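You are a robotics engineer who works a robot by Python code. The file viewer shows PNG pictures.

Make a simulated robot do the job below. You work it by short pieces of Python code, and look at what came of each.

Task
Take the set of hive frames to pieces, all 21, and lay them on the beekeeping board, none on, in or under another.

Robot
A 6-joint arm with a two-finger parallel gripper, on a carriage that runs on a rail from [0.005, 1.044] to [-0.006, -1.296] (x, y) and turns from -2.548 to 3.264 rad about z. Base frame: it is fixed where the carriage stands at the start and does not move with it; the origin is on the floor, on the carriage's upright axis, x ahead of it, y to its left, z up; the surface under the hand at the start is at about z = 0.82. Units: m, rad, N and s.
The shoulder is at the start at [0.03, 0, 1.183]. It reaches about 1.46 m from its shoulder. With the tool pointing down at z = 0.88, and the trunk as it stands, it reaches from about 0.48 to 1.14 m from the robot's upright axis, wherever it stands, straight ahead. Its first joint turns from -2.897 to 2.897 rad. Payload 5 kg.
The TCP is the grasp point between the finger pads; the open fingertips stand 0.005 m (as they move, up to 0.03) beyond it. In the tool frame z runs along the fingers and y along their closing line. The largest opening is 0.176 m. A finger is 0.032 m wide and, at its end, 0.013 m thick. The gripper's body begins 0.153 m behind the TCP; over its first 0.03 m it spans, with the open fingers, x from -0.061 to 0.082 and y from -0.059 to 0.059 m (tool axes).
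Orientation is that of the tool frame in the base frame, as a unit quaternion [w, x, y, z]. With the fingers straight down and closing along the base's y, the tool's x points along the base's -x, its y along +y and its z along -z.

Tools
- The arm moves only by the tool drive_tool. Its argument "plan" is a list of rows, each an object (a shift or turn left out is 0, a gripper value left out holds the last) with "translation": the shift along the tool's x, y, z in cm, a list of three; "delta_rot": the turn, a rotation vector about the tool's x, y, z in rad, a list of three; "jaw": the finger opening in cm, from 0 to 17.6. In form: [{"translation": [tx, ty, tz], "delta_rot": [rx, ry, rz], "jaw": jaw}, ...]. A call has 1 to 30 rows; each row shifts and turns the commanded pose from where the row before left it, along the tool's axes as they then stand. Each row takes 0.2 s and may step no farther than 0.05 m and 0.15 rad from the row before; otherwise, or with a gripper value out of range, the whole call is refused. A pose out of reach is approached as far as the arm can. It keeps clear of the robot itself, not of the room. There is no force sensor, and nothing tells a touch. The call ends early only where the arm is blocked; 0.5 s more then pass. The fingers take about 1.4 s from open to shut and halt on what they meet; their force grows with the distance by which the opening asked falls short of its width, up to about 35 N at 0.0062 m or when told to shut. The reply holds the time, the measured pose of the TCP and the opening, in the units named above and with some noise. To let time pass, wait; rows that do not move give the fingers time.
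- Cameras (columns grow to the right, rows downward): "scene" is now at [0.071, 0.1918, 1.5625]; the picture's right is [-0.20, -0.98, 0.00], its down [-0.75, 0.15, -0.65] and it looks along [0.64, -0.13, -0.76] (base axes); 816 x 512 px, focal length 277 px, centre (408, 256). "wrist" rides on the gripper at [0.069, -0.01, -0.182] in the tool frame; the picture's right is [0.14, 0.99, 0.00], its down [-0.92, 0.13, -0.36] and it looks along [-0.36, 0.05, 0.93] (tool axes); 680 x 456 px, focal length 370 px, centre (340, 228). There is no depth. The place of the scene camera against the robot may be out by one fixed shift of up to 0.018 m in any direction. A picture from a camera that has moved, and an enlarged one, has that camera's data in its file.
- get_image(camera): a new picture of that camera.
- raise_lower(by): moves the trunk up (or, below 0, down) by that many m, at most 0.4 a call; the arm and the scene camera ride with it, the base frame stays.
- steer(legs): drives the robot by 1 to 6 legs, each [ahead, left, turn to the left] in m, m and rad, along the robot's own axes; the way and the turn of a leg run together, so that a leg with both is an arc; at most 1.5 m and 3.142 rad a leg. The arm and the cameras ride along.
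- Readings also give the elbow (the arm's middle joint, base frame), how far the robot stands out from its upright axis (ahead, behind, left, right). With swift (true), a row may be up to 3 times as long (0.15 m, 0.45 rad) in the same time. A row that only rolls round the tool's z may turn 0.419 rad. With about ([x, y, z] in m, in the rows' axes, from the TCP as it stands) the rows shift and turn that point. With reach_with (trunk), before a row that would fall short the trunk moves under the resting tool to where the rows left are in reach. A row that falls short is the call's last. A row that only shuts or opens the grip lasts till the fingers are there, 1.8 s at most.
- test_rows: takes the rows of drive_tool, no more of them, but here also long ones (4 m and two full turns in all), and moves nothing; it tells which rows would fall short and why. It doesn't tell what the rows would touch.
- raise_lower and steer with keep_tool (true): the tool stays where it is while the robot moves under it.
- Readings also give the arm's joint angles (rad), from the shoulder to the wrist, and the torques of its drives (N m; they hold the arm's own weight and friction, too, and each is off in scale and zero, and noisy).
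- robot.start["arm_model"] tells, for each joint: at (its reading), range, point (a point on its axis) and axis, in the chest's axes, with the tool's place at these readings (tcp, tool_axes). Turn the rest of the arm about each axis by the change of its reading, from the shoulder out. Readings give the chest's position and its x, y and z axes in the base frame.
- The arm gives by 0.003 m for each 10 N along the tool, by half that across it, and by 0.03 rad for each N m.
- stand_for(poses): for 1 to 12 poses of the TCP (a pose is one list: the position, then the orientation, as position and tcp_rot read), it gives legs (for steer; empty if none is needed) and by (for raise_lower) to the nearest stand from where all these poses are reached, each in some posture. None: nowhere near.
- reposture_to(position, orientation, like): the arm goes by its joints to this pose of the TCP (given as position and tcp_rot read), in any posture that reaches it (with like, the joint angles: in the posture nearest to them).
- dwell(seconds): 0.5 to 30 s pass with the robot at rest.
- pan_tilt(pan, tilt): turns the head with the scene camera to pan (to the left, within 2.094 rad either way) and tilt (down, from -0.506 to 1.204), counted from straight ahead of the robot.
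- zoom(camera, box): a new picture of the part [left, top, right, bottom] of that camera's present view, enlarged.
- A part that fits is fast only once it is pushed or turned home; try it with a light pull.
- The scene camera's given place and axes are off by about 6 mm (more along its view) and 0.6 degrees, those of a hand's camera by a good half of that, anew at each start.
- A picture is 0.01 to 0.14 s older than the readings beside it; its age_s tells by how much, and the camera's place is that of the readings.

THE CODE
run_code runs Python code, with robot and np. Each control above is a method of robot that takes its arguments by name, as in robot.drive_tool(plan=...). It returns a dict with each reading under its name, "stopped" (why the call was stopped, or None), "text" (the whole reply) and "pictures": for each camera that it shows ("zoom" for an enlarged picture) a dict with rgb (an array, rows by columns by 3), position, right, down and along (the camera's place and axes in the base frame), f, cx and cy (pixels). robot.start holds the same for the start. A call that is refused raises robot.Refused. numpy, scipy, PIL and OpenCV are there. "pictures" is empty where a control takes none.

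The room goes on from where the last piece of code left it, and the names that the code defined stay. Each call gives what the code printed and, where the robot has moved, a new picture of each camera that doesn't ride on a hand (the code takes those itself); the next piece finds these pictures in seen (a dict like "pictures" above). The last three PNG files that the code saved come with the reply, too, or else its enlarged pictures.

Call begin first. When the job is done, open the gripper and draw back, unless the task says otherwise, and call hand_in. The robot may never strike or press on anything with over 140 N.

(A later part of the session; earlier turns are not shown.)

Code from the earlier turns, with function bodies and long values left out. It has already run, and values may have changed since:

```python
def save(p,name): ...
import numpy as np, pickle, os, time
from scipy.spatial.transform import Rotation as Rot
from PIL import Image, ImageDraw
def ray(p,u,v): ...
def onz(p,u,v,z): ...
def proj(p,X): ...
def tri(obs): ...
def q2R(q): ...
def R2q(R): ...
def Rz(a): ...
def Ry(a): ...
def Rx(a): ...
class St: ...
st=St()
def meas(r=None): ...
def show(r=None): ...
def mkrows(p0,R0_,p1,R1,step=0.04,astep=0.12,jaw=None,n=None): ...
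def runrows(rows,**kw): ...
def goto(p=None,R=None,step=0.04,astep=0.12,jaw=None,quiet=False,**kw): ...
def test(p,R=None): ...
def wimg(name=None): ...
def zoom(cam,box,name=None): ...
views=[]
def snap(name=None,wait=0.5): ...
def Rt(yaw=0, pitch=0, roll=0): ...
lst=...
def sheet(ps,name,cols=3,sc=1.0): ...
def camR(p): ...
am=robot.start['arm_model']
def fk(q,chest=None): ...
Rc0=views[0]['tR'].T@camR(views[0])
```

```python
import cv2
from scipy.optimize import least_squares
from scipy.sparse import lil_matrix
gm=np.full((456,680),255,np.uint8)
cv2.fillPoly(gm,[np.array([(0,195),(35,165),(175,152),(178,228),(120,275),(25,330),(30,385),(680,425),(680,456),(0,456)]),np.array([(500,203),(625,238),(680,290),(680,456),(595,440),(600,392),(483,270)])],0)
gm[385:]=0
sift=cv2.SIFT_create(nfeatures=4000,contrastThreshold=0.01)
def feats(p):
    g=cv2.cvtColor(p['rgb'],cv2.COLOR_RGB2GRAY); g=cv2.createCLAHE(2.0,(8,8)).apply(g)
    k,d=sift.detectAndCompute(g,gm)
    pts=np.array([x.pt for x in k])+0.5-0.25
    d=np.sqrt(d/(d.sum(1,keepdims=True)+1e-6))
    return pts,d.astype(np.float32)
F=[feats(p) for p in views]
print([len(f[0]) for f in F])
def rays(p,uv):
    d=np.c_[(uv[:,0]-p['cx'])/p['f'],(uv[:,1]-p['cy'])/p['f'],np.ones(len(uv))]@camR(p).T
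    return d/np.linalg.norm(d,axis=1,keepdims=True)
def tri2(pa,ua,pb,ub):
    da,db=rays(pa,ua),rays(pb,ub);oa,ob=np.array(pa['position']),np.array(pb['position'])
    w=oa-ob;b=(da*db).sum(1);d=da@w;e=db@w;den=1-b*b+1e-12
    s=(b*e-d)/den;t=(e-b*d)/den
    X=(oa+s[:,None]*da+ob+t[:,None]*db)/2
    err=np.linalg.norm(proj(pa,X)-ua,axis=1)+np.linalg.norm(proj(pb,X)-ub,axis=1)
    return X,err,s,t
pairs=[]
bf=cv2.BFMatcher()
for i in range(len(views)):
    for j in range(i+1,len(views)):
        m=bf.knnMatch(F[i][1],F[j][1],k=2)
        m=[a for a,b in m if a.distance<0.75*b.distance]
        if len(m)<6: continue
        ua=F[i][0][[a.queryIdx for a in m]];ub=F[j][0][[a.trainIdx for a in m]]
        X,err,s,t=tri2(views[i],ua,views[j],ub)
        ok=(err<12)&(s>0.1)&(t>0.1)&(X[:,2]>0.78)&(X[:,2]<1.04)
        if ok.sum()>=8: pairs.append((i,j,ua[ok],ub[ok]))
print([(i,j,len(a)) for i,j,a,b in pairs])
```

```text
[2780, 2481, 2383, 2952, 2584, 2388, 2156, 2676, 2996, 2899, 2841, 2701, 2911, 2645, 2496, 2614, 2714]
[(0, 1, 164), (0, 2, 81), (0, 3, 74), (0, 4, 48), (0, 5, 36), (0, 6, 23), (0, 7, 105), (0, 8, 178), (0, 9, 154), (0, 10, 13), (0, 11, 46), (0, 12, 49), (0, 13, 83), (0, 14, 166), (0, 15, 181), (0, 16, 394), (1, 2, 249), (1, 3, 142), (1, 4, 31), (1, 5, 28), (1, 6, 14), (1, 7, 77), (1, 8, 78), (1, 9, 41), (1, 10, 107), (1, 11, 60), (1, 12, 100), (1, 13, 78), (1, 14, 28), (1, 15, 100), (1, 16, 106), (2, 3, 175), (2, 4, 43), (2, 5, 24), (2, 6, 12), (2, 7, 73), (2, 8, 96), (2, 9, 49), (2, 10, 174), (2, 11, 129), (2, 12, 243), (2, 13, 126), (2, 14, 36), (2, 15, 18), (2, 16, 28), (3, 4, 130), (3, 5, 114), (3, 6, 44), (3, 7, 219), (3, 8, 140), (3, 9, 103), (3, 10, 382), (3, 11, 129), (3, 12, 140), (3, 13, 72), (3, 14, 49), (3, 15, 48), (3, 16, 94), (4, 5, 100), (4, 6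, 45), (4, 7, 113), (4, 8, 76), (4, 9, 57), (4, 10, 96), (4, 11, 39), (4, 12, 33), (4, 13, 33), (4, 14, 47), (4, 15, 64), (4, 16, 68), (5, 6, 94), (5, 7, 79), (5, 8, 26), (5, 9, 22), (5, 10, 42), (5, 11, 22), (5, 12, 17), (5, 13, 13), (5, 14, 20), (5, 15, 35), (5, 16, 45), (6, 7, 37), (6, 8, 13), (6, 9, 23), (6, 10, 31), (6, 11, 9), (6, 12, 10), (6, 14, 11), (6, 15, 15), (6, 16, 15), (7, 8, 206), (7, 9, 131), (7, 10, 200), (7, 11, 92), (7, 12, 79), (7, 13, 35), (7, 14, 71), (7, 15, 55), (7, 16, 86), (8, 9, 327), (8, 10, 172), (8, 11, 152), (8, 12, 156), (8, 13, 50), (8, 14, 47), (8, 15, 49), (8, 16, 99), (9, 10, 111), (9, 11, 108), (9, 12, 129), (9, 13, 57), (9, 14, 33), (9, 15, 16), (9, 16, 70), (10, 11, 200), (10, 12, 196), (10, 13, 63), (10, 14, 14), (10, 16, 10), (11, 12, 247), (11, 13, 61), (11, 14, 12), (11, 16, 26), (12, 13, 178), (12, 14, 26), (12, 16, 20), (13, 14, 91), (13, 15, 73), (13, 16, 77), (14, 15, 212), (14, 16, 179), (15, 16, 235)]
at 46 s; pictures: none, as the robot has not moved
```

```python
def corr(p,he,dv=None):
    q=dict(p);R=camR(p);o=np.array(p['position'])+R@he[:3];R=R@Rot.from_rotvec(he[3:6]).as_matrix()
    if dv is not None:
        o=o+dv[:3];R=Rot.from_rotvec(dv[3:]).as_matrix()@R
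    q['position']=o;q['right'],q['down'],q['along']=R.T
    return q
def epi(pa,ua,pb,ub):
    X,err,s,t=tri2(pa,ua,pb,ub)
    da,db=rays(pa,ua),rays(pb,ub);n=np.cross(da,db);n/=np.linalg.norm(n,axis=1,keepdims=True)+1e-12
    return (n@(np.array(pa['position'])-np.array(pb['position'])))*370/np.sqrt(s*s+t*t),X
def res(x,per=False,sp=0.0005,sr=0.001):
    he=x[:6]
    V=[corr(p,he,x[6+6*k:12+6*k] if per else None) for k,p in enumerate(views)]
    out=[epi(V[i],a,V[j],b)[0]/0.4 for i,j,a,b in pairs]
    out=np.concatenate(out); out=np.sign(out)*np.sqrt(2*np.log1p(out**2/2)+1e-12)*0.5
    if per: out=np.r_[out,(x[6:].reshape(-1,6)/np.array([sp]*3+[sr]*3)).ravel()]
    return out
s0=least_squares(res,np.zeros(6),x_scale=0.001);print(s0.x,s0.cost,np.sum(res(np.zeros(6))**2)/2)
s1=least_squares(res,np.r_[s0.x,np.zeros(6*len(views))],x_scale=0.001,kwargs=dict(per=True),max_nfev=25);print(s1.x[:6],s1.cost)
print(np.round(s1.x[6:].reshape(-1,6)*1000,1))
HE=s1.x[:6]
V=[corr(p,HE,s1.x[6+6*k:12+6*k]) for k,p in enumerate(views)]
E=[epi(V[i],a,V[j],b) for i,j,a,b in pairs]
e=np.concatenate([x[0] for x in E]);X=np.concatenate([x[1] for x in E]);print(np.median(np.abs(e)))
ok=(np.abs(e)<0.5)&(X[:,0]>0.44)&(X[:,0]<1.36)&(X[:,1]>-0.07)&(X[:,1]<0.37)
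h,b=np.histogram(X[ok,2],bins=np.arange(0.8,1.04,0.002));print([(round(bb,3),hh) for hh,bb in zip(h,b) if hh>15])
```

```text
[ 0.0015  0.0046  0.0016  0.0029  0.0025 -0.0009] 1826.5836151586473 4643.262775265057
[ 0.0013  0.0035  0.0017  0.001   0.0026 -0.0008] 915.4901417229823
[[ 0.   0.2  0.   0.3  0.3  0.2]
 [ 0.2 -0.2 -0.1  0.9  0.8  0.3]
 [-0.8 -0.2 -0.1  0.4  0.8 -0.8]
 [ 0.8 -0.4 -0.2 -0.5 -0.9  1.2]
 [ 0.3  0.4  0.3  0.4 -0.6 -0.1]
 [ 0.  -0.3  0.3 -0.4 -0.3 -0.6]
 [ 0.1  0.3  0.3  0.7  0.1  0.6]
 [-1.  -0.1 -0.  -0.6  0.8 -0.1]
 [-0.2 -0.2  0.2 -0.4  0.4  0.5]
 [ 0.4 -0.  -0.1  0.3  0.  -0.5]
 [-0.4  0.6 -0.   0.7  0.5  0.5]
 [ 0.7  0.3 -0.1  0.  -0.5 -0. ]
 [-0.5 -0.3  0.1 -1.   0.1 -0.9]
 [ 0.4  0.5  0.2  1.  -0.5  0.6]
 [-0.2 -0.4 -0.2 -0.7  0.7 -0.5]
 [ 0.4 -0.1  0.  -0.6 -0.9 -0.2]
 [-0.3  0.  -0.5 -0.5  0.4 -0. ]]
0.13658583679808106
[(np.float64(0.816), np.int64(20)), (np.float64(0.818), np.int64(31)), (np.float64(0.82), np.int64(47)), (np.float64(0.822), np.int64(93)), (np.float64(0.824), np.int64(254)), (np.float64(0.826), np.int64(915)), (np.float64(0.828), np.int64(3145)), (np.float64(0.83), np.int64(1536)), (np.float64(0.832), np.int64(404)), (np.float64(0.834), np.int64(139)), (np.float64(0.836), np.int64(91)), (np.float64(0.838), np.int64(56)), (np.float64(0.84), np.int64(26)), (np.float64(0.842), np.int64(29)), (np.float64(0.844), np.int64(20)), (np.float64(0.848), np.int64(16)), (np.float64(0.85), np.int64(20)), (np.float64(0.852), np.int64(50)), (np.float64(0.854), np.int64(30)), (np.float64(0.988), np.int64(19)), (np.float64(1.006), np.int64(28)), (np.float64(1.008), np.int64(195)), (np.float64(1.01), np.int64(67))]
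at 46 s; pictures: none, as the robot has not moved
```

```python
def ortho(p,O,ex,ey,xr,yr,res=0.0005,grid=0.01,lab=0.02,mask=False):
    # image right = ex, image up = ey
    xs=np.arange(xr[0],xr[1],res)+res/2; ys=np.arange(yr[1],yr[0],-res)-res/2
    P=np.array(O,float)+xs[None,:,None]*np.array(ex,float)+ys[:,None,None]*np.array(ey,float)
    uv=proj(p,P)-0.5
    im=cv2.remap(p['rgb'],uv[...,0].astype(np.float32),uv[...,1].astype(np.float32),cv2.INTER_CUBIC)
    if mask: return im,cv2.remap(gm,uv[...,0].astype(np.float32),uv[...,1].astype(np.float32),cv2.INTER_NEAREST)
    return gridded(im,xr,yr,res,grid,lab)
def gridded(im,xr,yr,res,grid,lab):
    I=Image.fromarray(im).convert('RGBA');L=Image.new('RGBA',I.size,(0,0,0,0));d=ImageDraw.Draw(L)
    if grid:
        for x in np.arange(np.ceil(xr[0]/grid-1e-6),xr[1]/grid)*grid:
            u=(x-xr[0])/res; big=abs(x/lab-round(x/lab))<1e-3
            d.line([(u,0),(u,I.height)],fill=(0,255,255,110 if big else 45))
            if big: d.text((u+2,2),'%d'%round(x*1000),fill=(255,255,255,255))
        for y in np.arange(np.ceil(yr[0]/grid-1e-6),yr[1]/grid)*grid:
            v=(yr[1]-y)/res; big=abs(y/lab-round(y/lab))<1e-3
            d.line([(0,v),(I.width,v)],fill=(0,255,255,110 if big else 45))
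            if big: d.text((2,v-11),'%d'%round(y*1000),fill=(255,255,255,255))
    return Image.alpha_composite(I,L).convert('RGB')
def mosaic(Vs,z,xr,yr,res=0.001,grid=0.05,lab=0.05):
    A=[]
    for p in Vs:
        im,m=ortho(p,[0,0,z],[1,0,0],[0,1,0],xr,yr,res,mask=True); im=im.astype(float); im[m==0]=np.nan; A.append(im)
    import warnings
    with warnings.catch_warnings():
        warnings.simplefilter('ignore'); M=np.nan_to_num(np.nanmedian(np.array(A),0)).astype(np.uint8)
    return gridded(M,xr,yr,res,grid,lab)
mosaic(V,0.829,(0.38,1.44),(-0.15,0.45),0.0008).save('m1.png')
mosaic(V,1.009,(0.70,1.02),(0.05,0.35),0.0003,0.01,0.02).save('m2.png')
# board plane
ok=(np.abs(e)<0.4)&(X[:,0]>0.44)&(X[:,0]<1.36)&(X[:,1]>-0.07)&(X[:,1]<0.37)&(abs(X[:,2]-0.829)<0.004)
print(np.linalg.lstsq(np.c_[X[ok,0]-0.9,X[ok,1]-0.15,np.ones(ok.sum())],X[ok,2],rcond=None)[0])
```

```text
[-0.0009  0.0006  0.8293]
at 46 s; pictures: m1.png, m2.png
```

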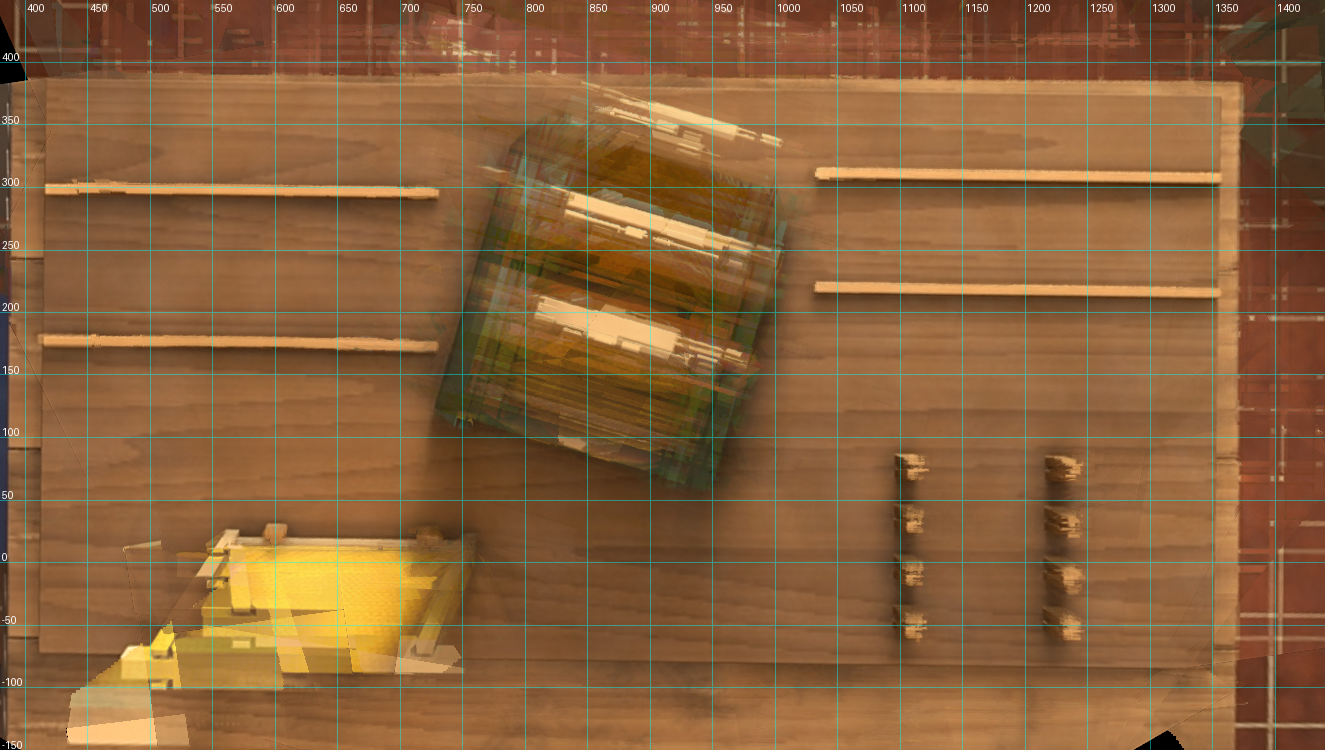

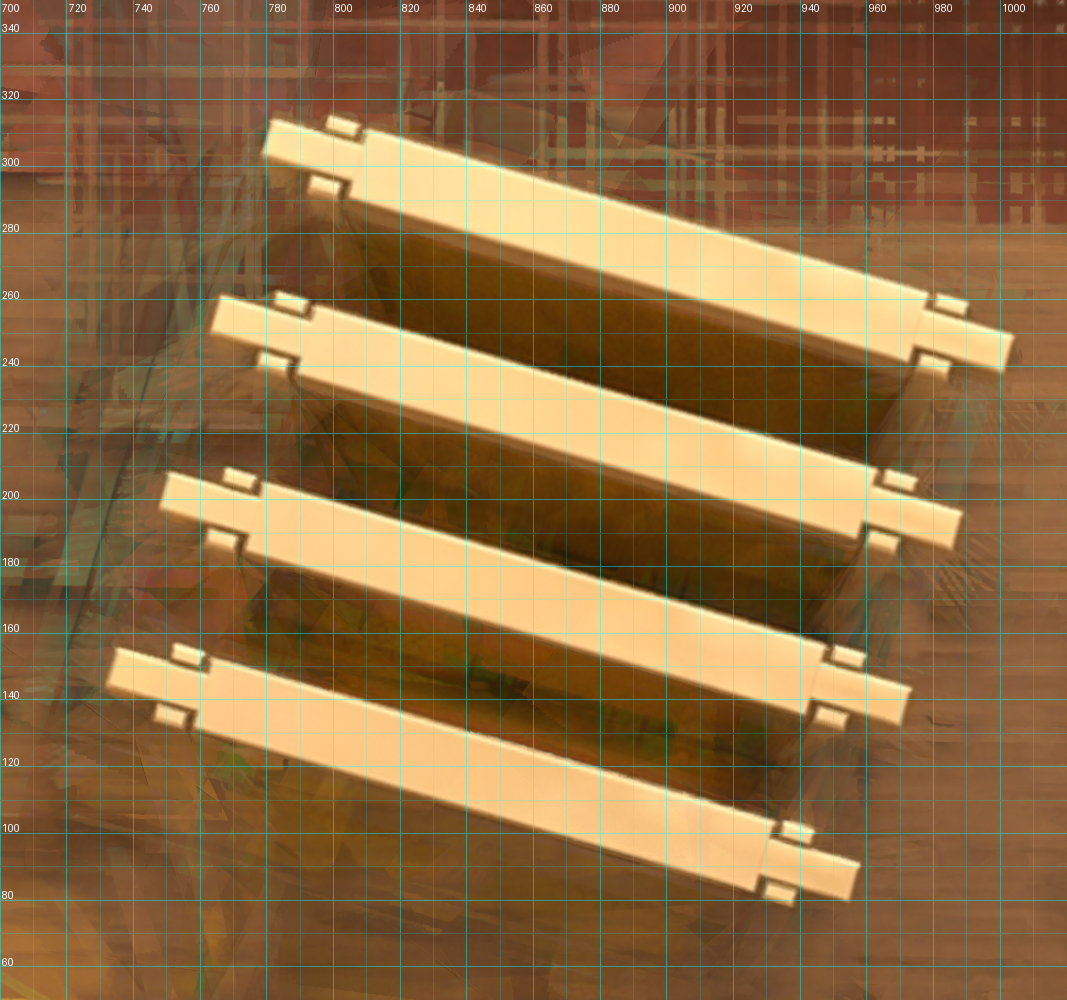

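```python
JA=-0.2815; JC=np.array([0.868,0.197,0]); JU=np.array([np.cos(JA),np.sin(JA),0]); JV=np.array([-np.sin(JA),np.cos(JA),0]); EZ=np.array([0,0,1.])
def J(u,v,z): return JC+JU*u+JV*v+EZ*z
FV=[-0.0825,-0.0275,0.0275,0.0825]
a=ortho(V[6],J(0,FV[0]-0.012,0),JU,EZ,(-0.14,0.14),(0.81,1.03),0.00035)
a.save('m1.png')
b=ortho(V[16],J(-0.0995,0,0),-JV,EZ,(-0.14,0.14),(0.81,1.03),0.00035); b.save('m2.png')
def hscan(Vs,xr,yr,zs,res=0.0005):
    out=[]
    for z in zs:
        A=[]
        for p in Vs:
            im,m=ortho(p,[0,0,z],[1,0,0],[0,1,0],xr,yr,res,mask=True)
            if (m>0).all(): g=im.astype(float).mean(2); A.append(g/np.median(g))
        out.append(np.median(np.array(A),0))
    return out
sheet([mosaic([V[k] for k in (3,7,8,9,10,11,12,13)],z,(1.08,1.25),(-0.08,0.1),0.0004,0.01,0.02) for z in (0.845,0.849,0.853)],'m3.png')
```

```text
at 46 s; pictures: m1.png, m2.png, m3.png
```

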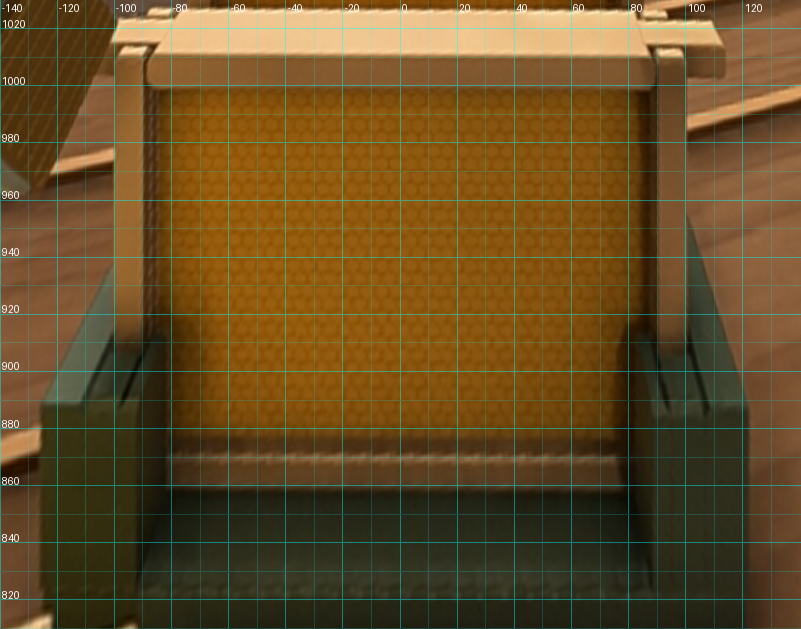

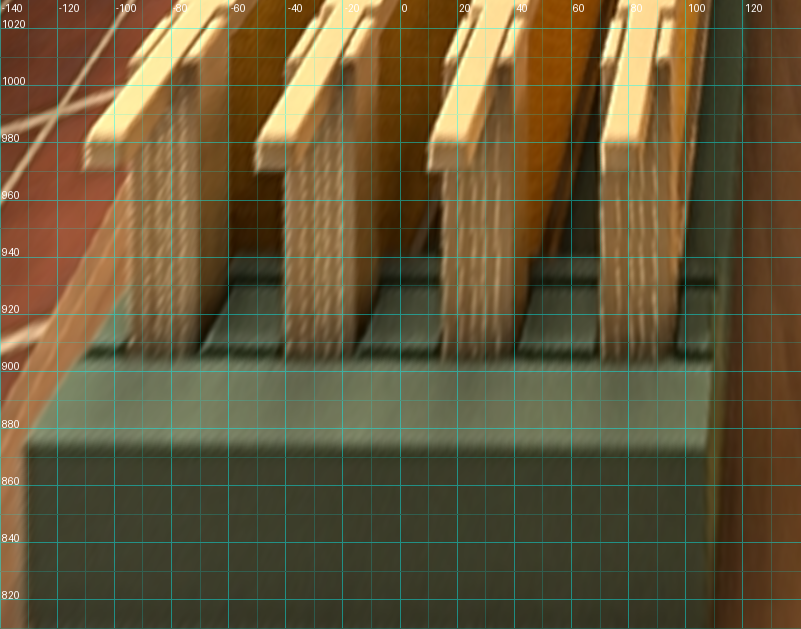

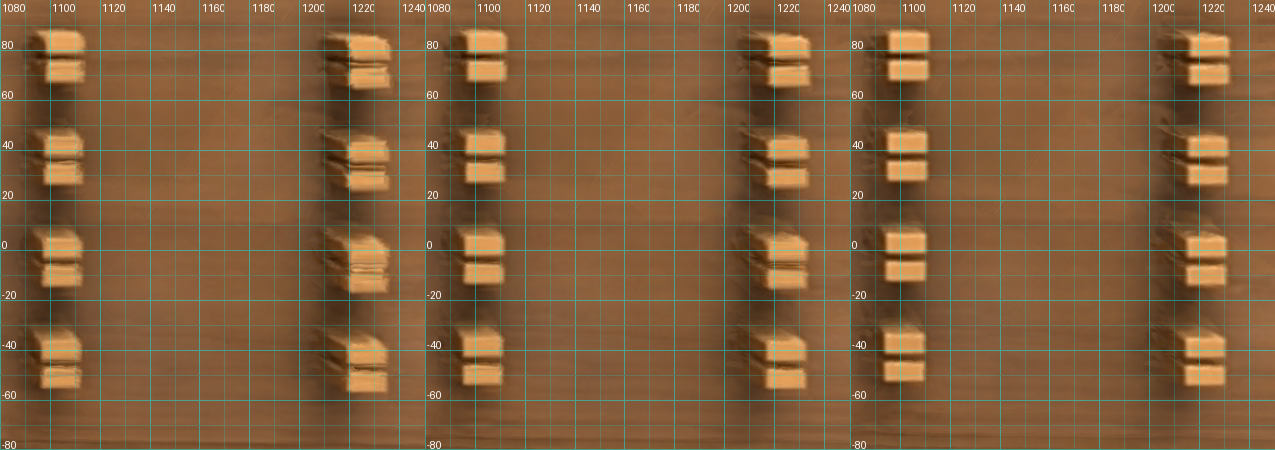

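```python
def grip(j,extra=0):
    r=runrows([{'jaw':float(j)}]+[{} for _ in range(extra)]); return r
def snap(name=None,wait=0.5):
    if wait: st.last=robot.dwell(seconds=wait)
    r=st.last
    p=dict(robot.get_image(camera='wrist')['pictures']['wrist'])
    p['tp'],p['tR']=meas(r); p['w']=r['width']; p['q']=r['joint angles']
    p=corr(p,HE)
    if name: save(p,name)
    return p
goto([0.56,0.19,1.16],Rt(0))
ims=[];G={}
for j in (17.6,6,4,2,0):
    grip(j); w=snap(); 
    s=robot.get_image(camera='scene')['pictures']['scene']
    c=proj(s,st.p+[0,0,0.05]); z=zoom('scene',[c[0]-68,c[1]-50,c[0]+68,c[1]+50])
    G[j]=(w,z); print(j,st.last['width'],st.last['position'])
sheet([ortho(G[j][1],G[j][0]['tp']+[-0.016,0,0],[0,-1,0],EZ,(-0.12,0.12),(-0.06,0.18),0.0005) for j in G],'m1.png')
sheet([G[j][0] for j in (6,4,2,0)],'m2.png',2)
```

```text
t 47.2 p [0.5587 0.1905 1.163 ] err mm [-1.3  0.5  3. ] rot err [ 0.    -0.002  0.   ] w 0.1761 stop None
17.6 0.1761 [0.559, 0.1907, 1.1631]
6 0.0603 [0.559, 0.1907, 1.163]
4 0.0405 [0.559, 0.1907, 1.163]
2 0.0204 [0.559, 0.1906, 1.163]
0 0.0 [0.559, 0.1906, 1.163]
at 54 s; pictures: scene, m1.png, m2.png
```

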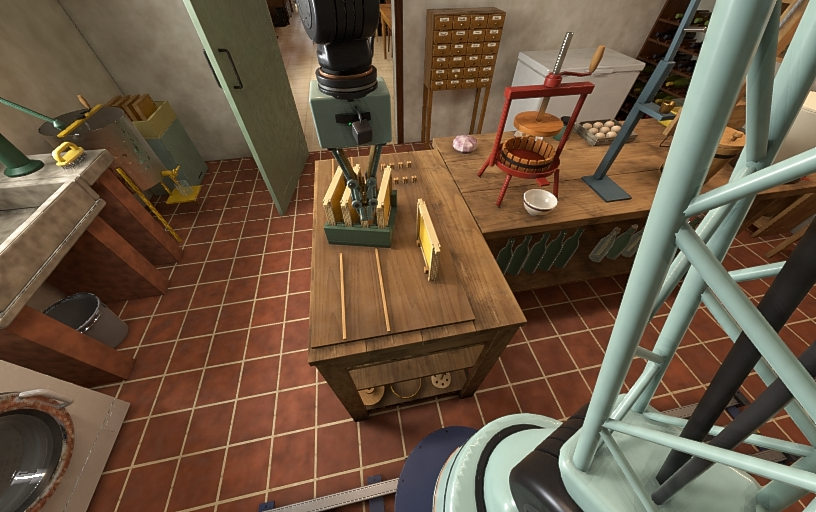

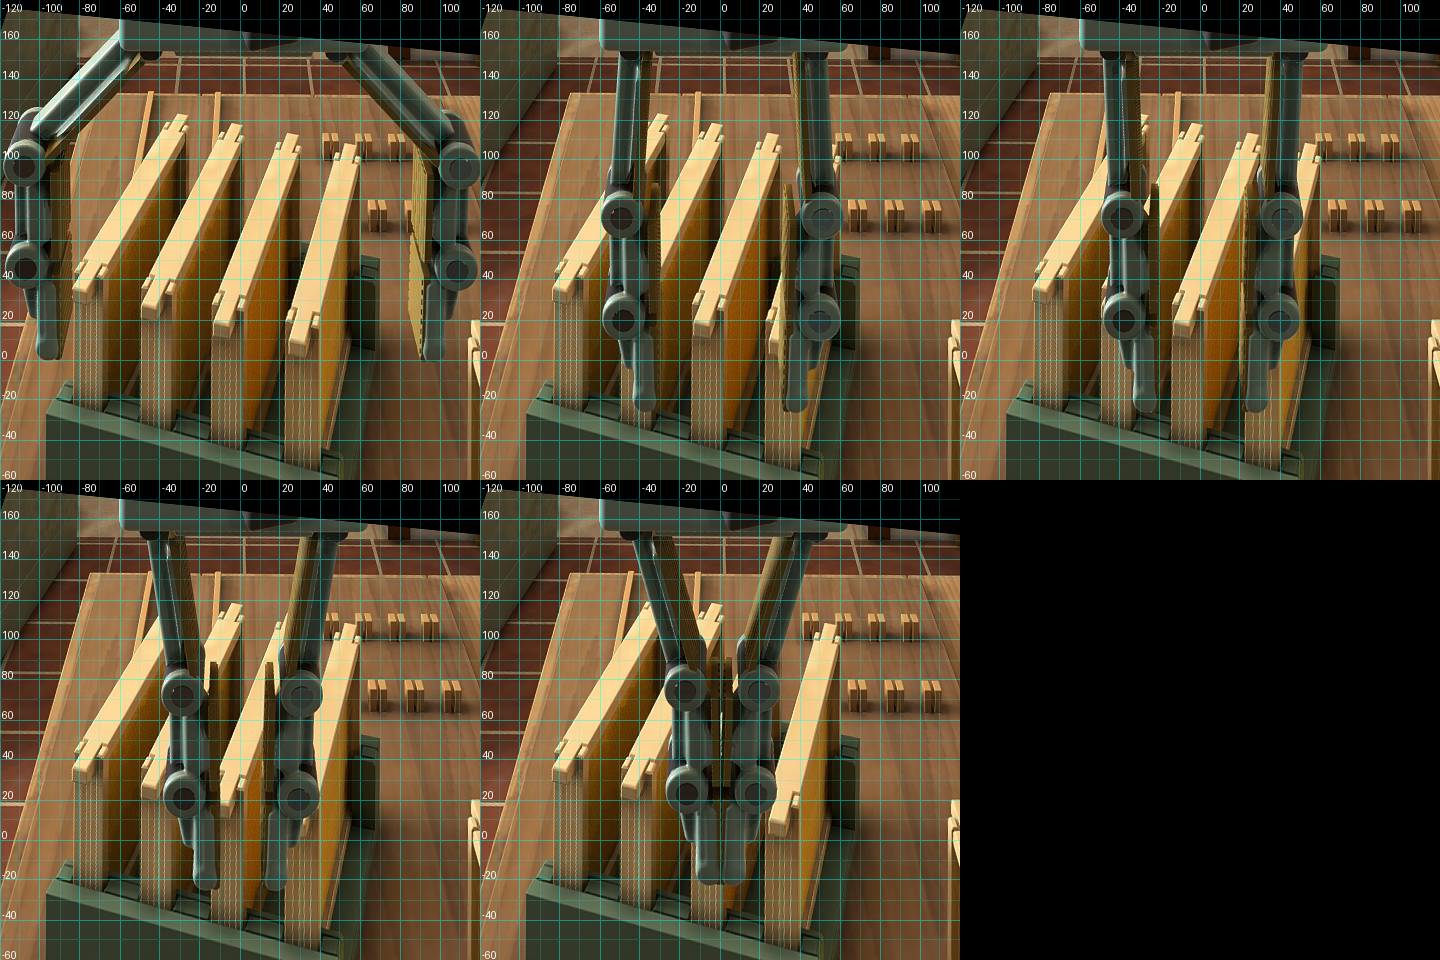

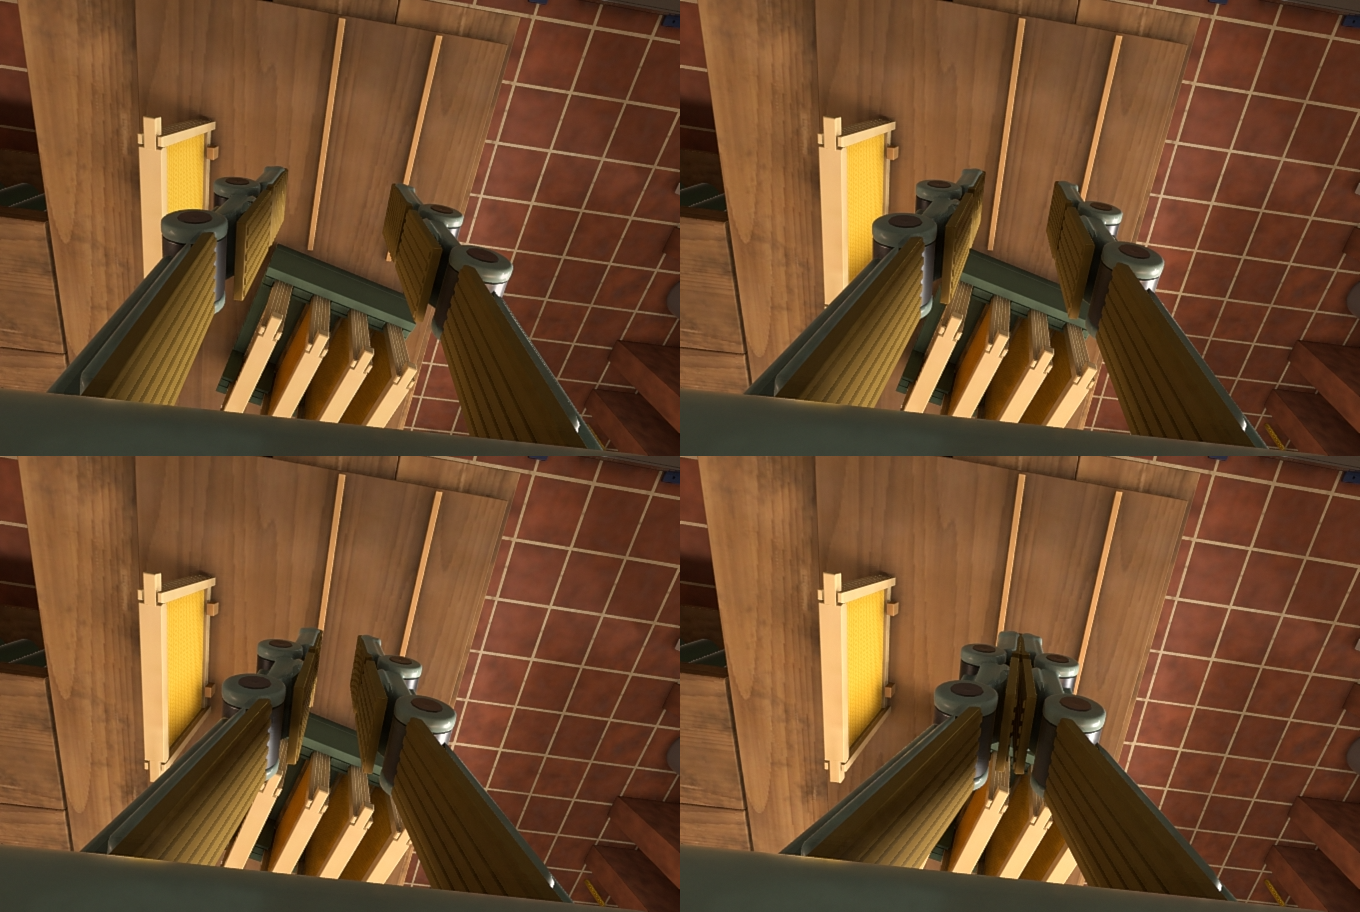

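```python
def servo(p,R=None,tol=0.0006,n=4,gain=0.9,verbose=True,axes=(1,1,1)):
    p=np.array(p,float);R=st.R if R is None else R
    for i in range(n):
        m,_=meas(); e=(p-m)*np.array(axes)
        if verbose: print('  servo err',np.round(e*1000,1),'cmd off',np.round((st.p-p)*1000,1))
        if np.abs(e).max()<tol: return
        goto(st.p+np.clip(e*gain,-0.004,0.004),R,quiet=True)
    m,_=meas(); 
    if verbose: print('  servo end',np.round((p-m)*1000,1),'cmd off',np.round((st.p-p)*1000,1))
goto(J(0,FV[0],1.12),Rt(JA),jaw=4.0)
T=J(0,FV[0],1.06)
goto(T,step=0.02); servo(T)
w=snap('w1.png'); show()
def overlay(p,segs,name=None,col=(0,255,255),sc=1):
    I=Image.fromarray(p['rgb']); 
    if sc!=1: I=I.resize((I.width*sc,I.height*sc),Image.BICUBIC)
    d=ImageDraw.Draw(I)
    for s in segs:
        uv=proj(p,np.array(s))*sc; d.line([tuple(x) for x in uv],fill=col)
    if name: I.save(name)
    return I
def rect(u0,u1,v0,v1,z): return [J(u0,v0,z),J(u1,v0,z),J(u1,v1,z),J(u0,v1,z),J(u0,v0,z)]
overlay(w,[rect(-.088,.088,v-.011,v+.011,1.009) for v in FV],'w1.png',sc=2)
```

```text
t 55.9 p [0.8445 0.1193 1.1192] err mm [-0.6  1.6 -0.8] rot err [0.004 0.016 0.001] w 0.0404 stop None
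t 57.0 p [0.8436 0.1173 1.0614] err mm [-1.5 -0.4  1.4] rot err [0.001 0.004 0.003] w 0.0404 stop None
  servo err [ 1.5  0.4 -1.4] cmd off [ 0.  0. -0.]
  servo err [-1.3  1.3 -1.2] cmd off [ 1.3  0.4 -1.3]
  servo err [-1.1 -0.9  1.6] cmd off [ 0.1  1.6 -2.3]
  servo err [3.6 0.6 0.9] cmd off [-0.9  0.8 -0.9]
  servo end [-1.4 -1.6 -1.4] cmd off [ 2.4  1.4 -0.1]
t 59.6 p [0.8464 0.1193 1.0613] err mm [-1.   0.1  1.4] rot err [0.001 0.004 0.003] w 0.0404 stop None
at 60 s; pictures: scene, w1.png
```

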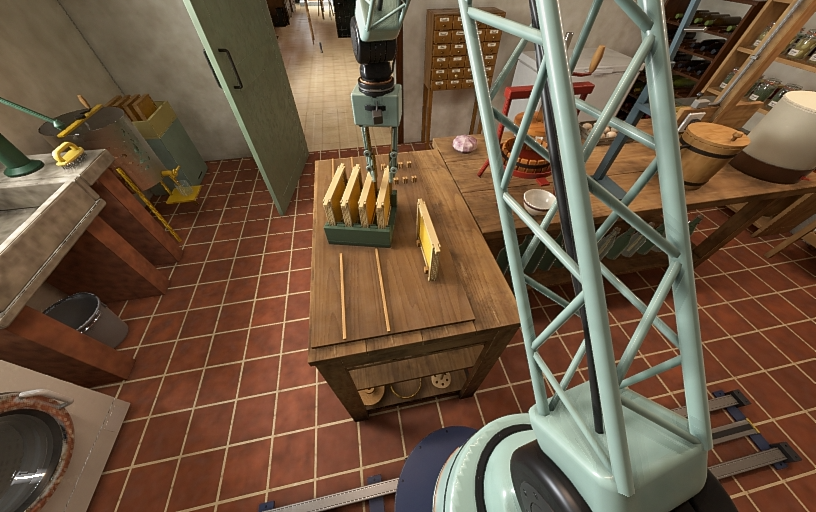

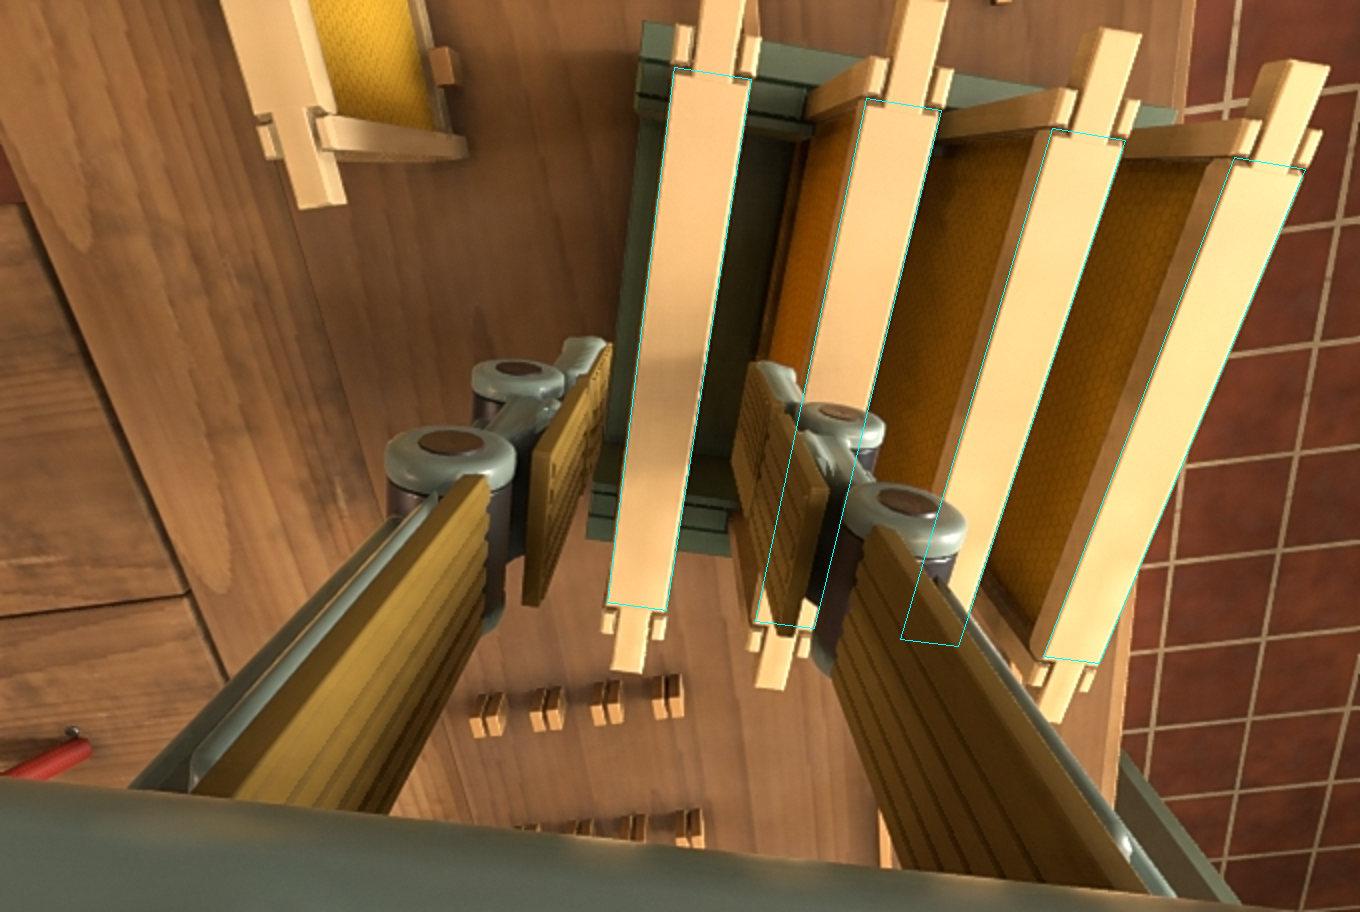

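```python
# nominal mount (mean over views)
Cm=np.mean([p['tR'].T@(p['position']-p['tp']) for p in views],0)
CR=Rot.from_matrix([p['tR'].T@camR(p) for p in views]).mean().as_matrix()
print(Cm,CR)
CmT=Cm+CR@HE[:3]; CRT=CR@Rot.from_rotvec(HE[3:]).as_matrix()   # true mount
def toolof(p):
    R=camR(p)@CRT.T; return np.array(p['position'])-R@CmT,R
# board map for visual localisation
def boardpts(p):
    pts,d=feats(p); D=rays(p,pts); o=np.array(p['position']); X=o+D*((0.8293-o[2])/D[:,2])[:,None]
    return pts,d,X
MAP=[boardpts(p) for p in V]
def vloc(p,verbose=True):
    pts,d=feats(p); XX=[];UU=[]
    for mp,md,mX in MAP:
        okm=(mX[:,0]>0.42)&(mX[:,0]<1.35)&(mX[:,1]>-0.07)&(mX[:,1]<0.37)
        if okm.sum()<10: continue
        m=bf.knnMatch(d,md[okm],k=2); m=[a for a,b in m if a.distance<0.8*b.distance]
        if not m: continue
        X=mX[okm][[a.trainIdx for a in m]];U=pts[[a.queryIdx for a in m]]
        k=np.linalg.norm(proj(p,X)-U,axis=1)<5; XX.append(X[k]);UU.append(U[k])
    X=np.concatenate(XX);U=np.concatenate(UU)
    f=lambda x: np.r_[((proj(corr(p,np.zeros(6),x),X)-U)/0.7).ravel(),x[:3]/0.0005,x[3:]/0.0008]
    s=least_squares(f,np.zeros(6),x_scale=0.001,loss='cauchy')
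    if verbose: print('   vloc n',len(X),np.round(s.x*1000,1),'med',np.round(np.median(np.abs(s.fun))*0.7,2))
    return corr(p,np.zeros(6),s.x)
def rep(p):
    tp,tR=toolof(p); print('   cam-cmd',np.round((tp-st.p)*1000,1),np.round(Rot.from_matrix(tR@st.R.T).as_rotvec()*1000,1),' read-cmd',np.round((p['tp']-st.p)*1000,1))
rep(w); rep(vloc(w))
for d in ([0,0,0],[0,0.001,0],[0,0.001,0],[0,-0.001,0],[0,-0.001,0],[0,-0.001,0],[0,0,0.002],[0,0,-0.002]):
    goto(st.p+d if any(d) else T,quiet=True); w=snap(); print(d); rep(w); rep(vloc(w))
```

```text
[ 0.0684 -0.0098 -0.1813] [[ 0.1382 -0.9232 -0.3586]
 [ 0.9904  0.1287  0.0502]
 [-0.0002 -0.3621  0.9321]]
   cam-cmd [ 1.2 -0.3  0.5] [-1.9  2.8  2.5]  read-cmd [-1.   0.1  1.4]
   vloc n 253 [-0.9  0.3 -0.   0.7  0.2 -0.4] med 0.26
   cam-cmd [0.2 0.1 0.5] [-1.2  3.   2.1]  read-cmd [-1.   0.1  1.4]
[0, 0, 0]
   cam-cmd [-0.2 -0.3  0. ] [-1.3  1.4  2.4]  read-cmd [-1.   0.5  0.2]
   vloc n 241 [ 0.1  0.2 -0.1  1.3  1.7 -0.2] med 0.26
   cam-cmd [-0.4  0.2 -0.2] [0.  3.1 2.2]  read-cmd [-1.   0.5  0.2]
[0, 0.001, 0]
   cam-cmd [-0.2 -1.3  0. ] [-1.2  1.4  2.4]  read-cmd [-1.  -0.5  0.2]
   vloc n 214 [-0.4  0.6 -0.   0.4  1.  -0.5] med 0.31
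   cam-cmd [-0.8 -0.6 -0.1] [-0.8  2.4  1.9]  read-cmd [-1.  -0.5  0.2]
[0, 0.001, 0]
   cam-cmd [-0.1 -0.6  0.6] [-0.1  3.   1.9]  read-cmd [-0.5 -1.2 -0.4]
   vloc n 234 [ 0.   0.1 -1.   0.1 -0.2  0.1] med 0.25
   cam-cmd [-0.  -0.5 -0.4] [0.  2.8 2. ]  read-cmd [-0.5 -1.2 -0.4]
[0, -0.001, 0]
   cam-cmd [ 0.7 -0.8 -0.2] [0.  2.4 1.8]  read-cmd [ 1.1 -0.4  0.8]
   vloc n 230 [-0.1  0.2  0.  -0.1  0.2  0.2] med 0.28
   cam-cmd [ 0.6 -0.6 -0.2] [-0.1  2.6  2. ]  read-cmd [ 1.1 -0.4  0.8]
[0, -0.001, 0]
   cam-cmd [ 1.8 -0.5  0.2] [-0.4  3.9  3.6]  read-cmd [ 0.1 -1.   0.7]
   vloc n 243 [-0.9  0.  -0.3  0.2  0.1 -1.6] med 0.32
   cam-cmd [ 0.8 -0.5 -0.1] [-0.2  3.9  2. ]  read-cmd [ 0.1 -1.   0.7]
[0, -0.001, 0]
   cam-cmd [ 1.6 -0.1  0.8] [1.7 1.4 2.4]  read-cmd [-0.2 -0.1 -0.8]
   vloc n 246 [-0.3 -0.1 -0.3 -1.7  3.4 -0.2] med 0.26
   cam-cmd [ 0.7 -0.5  0.4] [-0.1  4.8  2.2]  read-cmd [-0.2 -0.1 -0.8]
[0, 0, 0.002]
   cam-cmd [ 0.4 -0.   0.3] [-0.6  2.7  1.5]  read-cmd [-0.1 -0.9 -1.6]
   vloc n 257 [ 0.1 -0.4 -1.  -0.1  0.2  0.4] med 0.28
   cam-cmd [ 0.5 -0.4 -0.8] [-0.7  2.8  1.9]  read-cmd [-0.1 -0.9 -1.6]
[0, 0, -0.002]
   cam-cmd [1.2 0.6 1.2] [1.7 1.8 1.6]  read-cmd [ 0.5  0.8 -0.2]
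   vloc n 211 [-0.2 -0.3 -0.6 -0.5  2.5  0.3] med 0.24
   cam-cmd [0.6 0.3 0.5] [1.2 4.2 1.9]  read-cmd [ 0.5  0.8 -0.2]
at 68 s; pictures: scene
```

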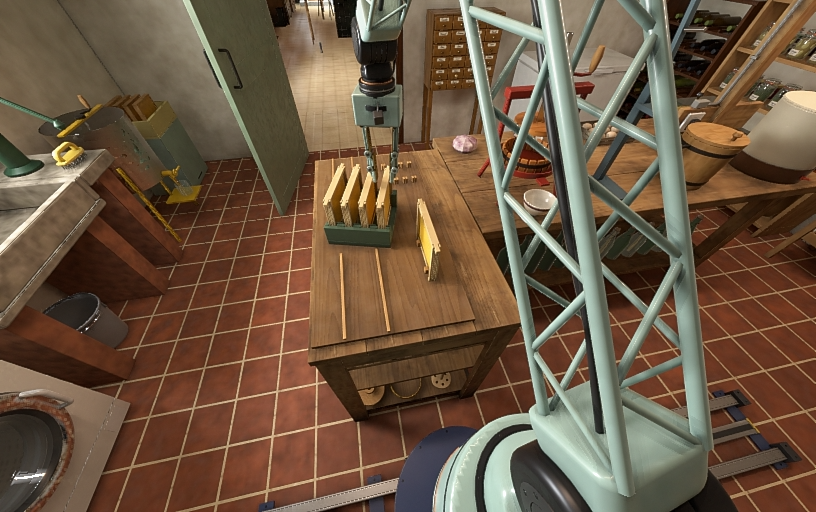

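```python
def tipz(w): return 0.030-(0.09-np.sqrt(0.09**2-(w/2-0.025)**2))
def scz(P,half=40,name=None,aspect=1.594):
    s=robot.get_image(camera='scene')['pictures']['scene']; c=proj(s,P)
    return zoom('scene',[c[0]-half*aspect,c[1]-half,c[0]+half*aspect,c[1]+half],name)
goto(J(0,FV[0],1.0285),step=0.012,jaw=3.6)
grip(0); show(); print(st.last['joint torques'])
w0=snap()
goto(st.p+[0,0,0.008],step=0.002); print(st.last['joint torques'])
w=snap('w1.png'); rep(w)
scz(J(0,FV[0],0.96),45,'z1.png')
```

```text
t 68.6 p [0.8449 0.1171 1.0292] err mm [-0.2 -0.6  0.7] rot err [0.001 0.004 0.003] w 0.0359 stop None
t 69.3 p [0.8449 0.1172 1.0294] err mm [-0.2 -0.5  0.9] rot err [0.001 0.004 0.003] w 0.022 stop None
[2.18, -59.61, 0.81, -18.66, -0.4, 0.76, 0.12]
t 71.1 p [0.8447 0.1171 1.0367] err mm [-0.4 -0.6  0.2] rot err [0.001 0.004 0.003] w 0.022 stop None
[2.53, -59.56, 0.27, -19.75, -0.37, 0.87, 0.05]
   cam-cmd [-0.   0.2 -1.4] [0.8 3.4 2.2]  read-cmd [-0.4 -0.7  0.2]
at 72 s; pictures: scene, w1.png, z1.png
```

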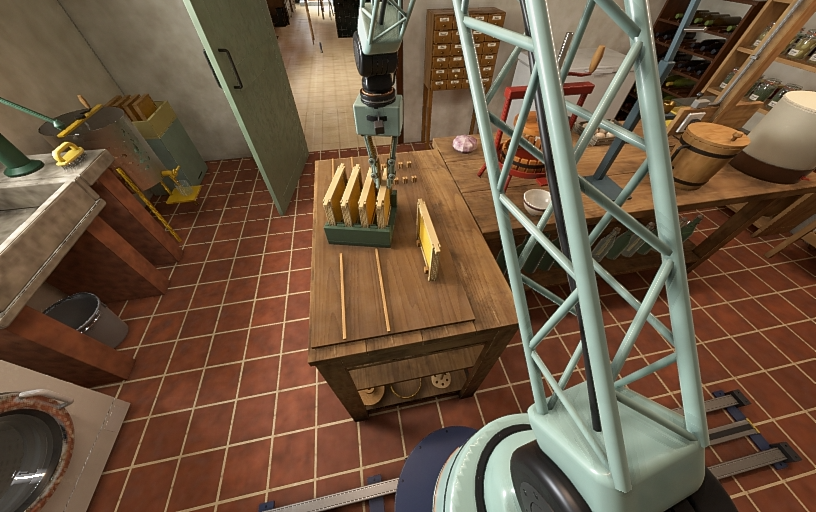

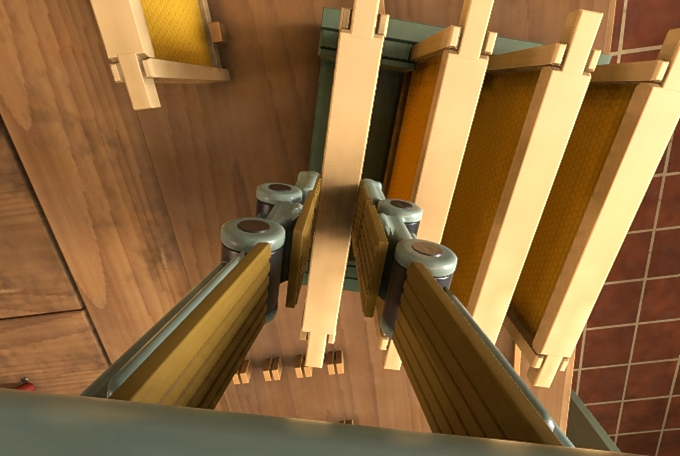

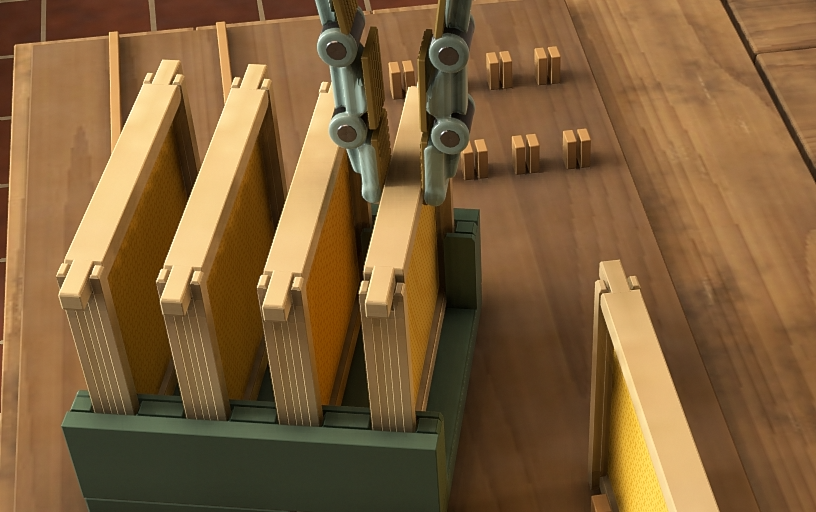

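```python
goto(st.p+[0,0,0.022],step=0.005)
goto(st.p+[0,0,0.03],step=0.015)
w=snap('w1.png'); rep(w)
scz(J(0,FV[0],0.99),45,'z1.png')
```

```text
t 72.8 p [0.8459 0.1168 1.0584] err mm [ 0.8 -0.9 -0.1] rot err [0.001 0.004 0.003] w 0.022 stop None
t 73.7 p [0.8447 0.1166 1.0872] err mm [-0.4 -1.1 -1.3] rot err [-0.001  0.004  0.003] w 0.022 stop None
   cam-cmd [ 0.4 -0.4  0.6] [1.3 4.9 2.5]  read-cmd [-0.5 -1.2 -0.9]
at 74 s; pictures: scene, w1.png, z1.png
```

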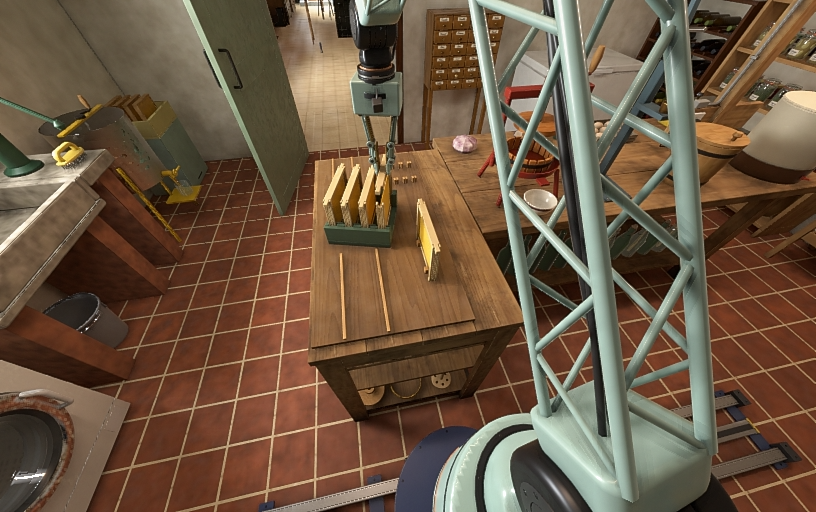

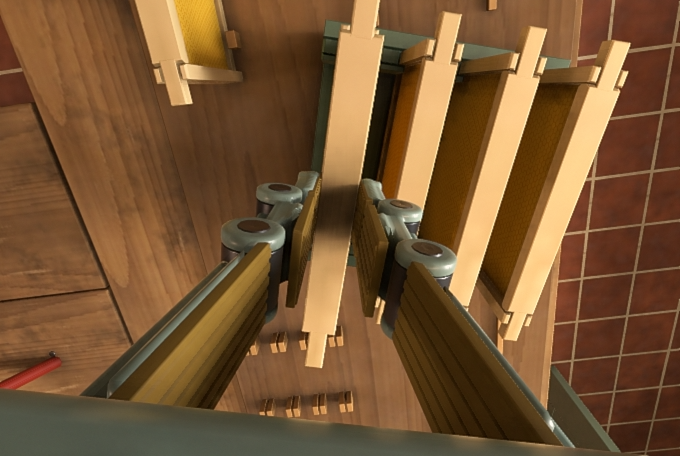

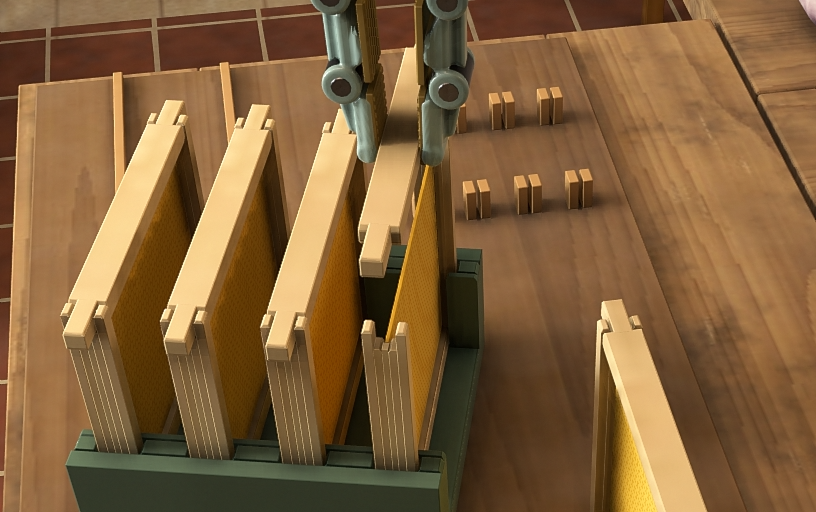

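```python
BZ=0.8293; BA=-0.011
goto([0.92,-0.052,1.088],Rt(BA))
goto([0.92,-0.052,0.885],step=0.035)
w=snap(); rep(w)
goto([0.92,-0.052,0.8615],step=0.006)
w=snap('w1.png'); rep(w); print(st.last['joint torques'])
scz([0.92,-0.052,0.85],42,'z1.png')
```

```text
t 75.7 p [ 0.9201 -0.054   1.0894] err mm [ 0.1 -2.   1.4] rot err [-0.002  0.    -0.001] w 0.022 stop None
t 77.4 p [ 0.9193 -0.0529  0.8863] err mm [-0.7 -0.9  1.3] rot err [-0.002  0.002 -0.003] w 0.022 stop None
   cam-cmd [-0.6 -0.9  1.5] [-1.3  2.7  0.4]  read-cmd [-0.4 -1.5  2.4]
t 79.2 p [ 0.9188 -0.053   0.8616] err mm [-1.2 -1.   0.1] rot err [-0.002  0.002 -0.001] w 0.022 stop None
   cam-cmd [ 0.1 -1.7  0.6] [-2.1  2.8  0. ]  read-cmd [-0.9 -1.2 -0.2]
[2.17, -69.23, 0.54, -17.45, -0.45, 0.79, 0.17]
at 80 s; pictures: scene, w1.png, z1.png
```

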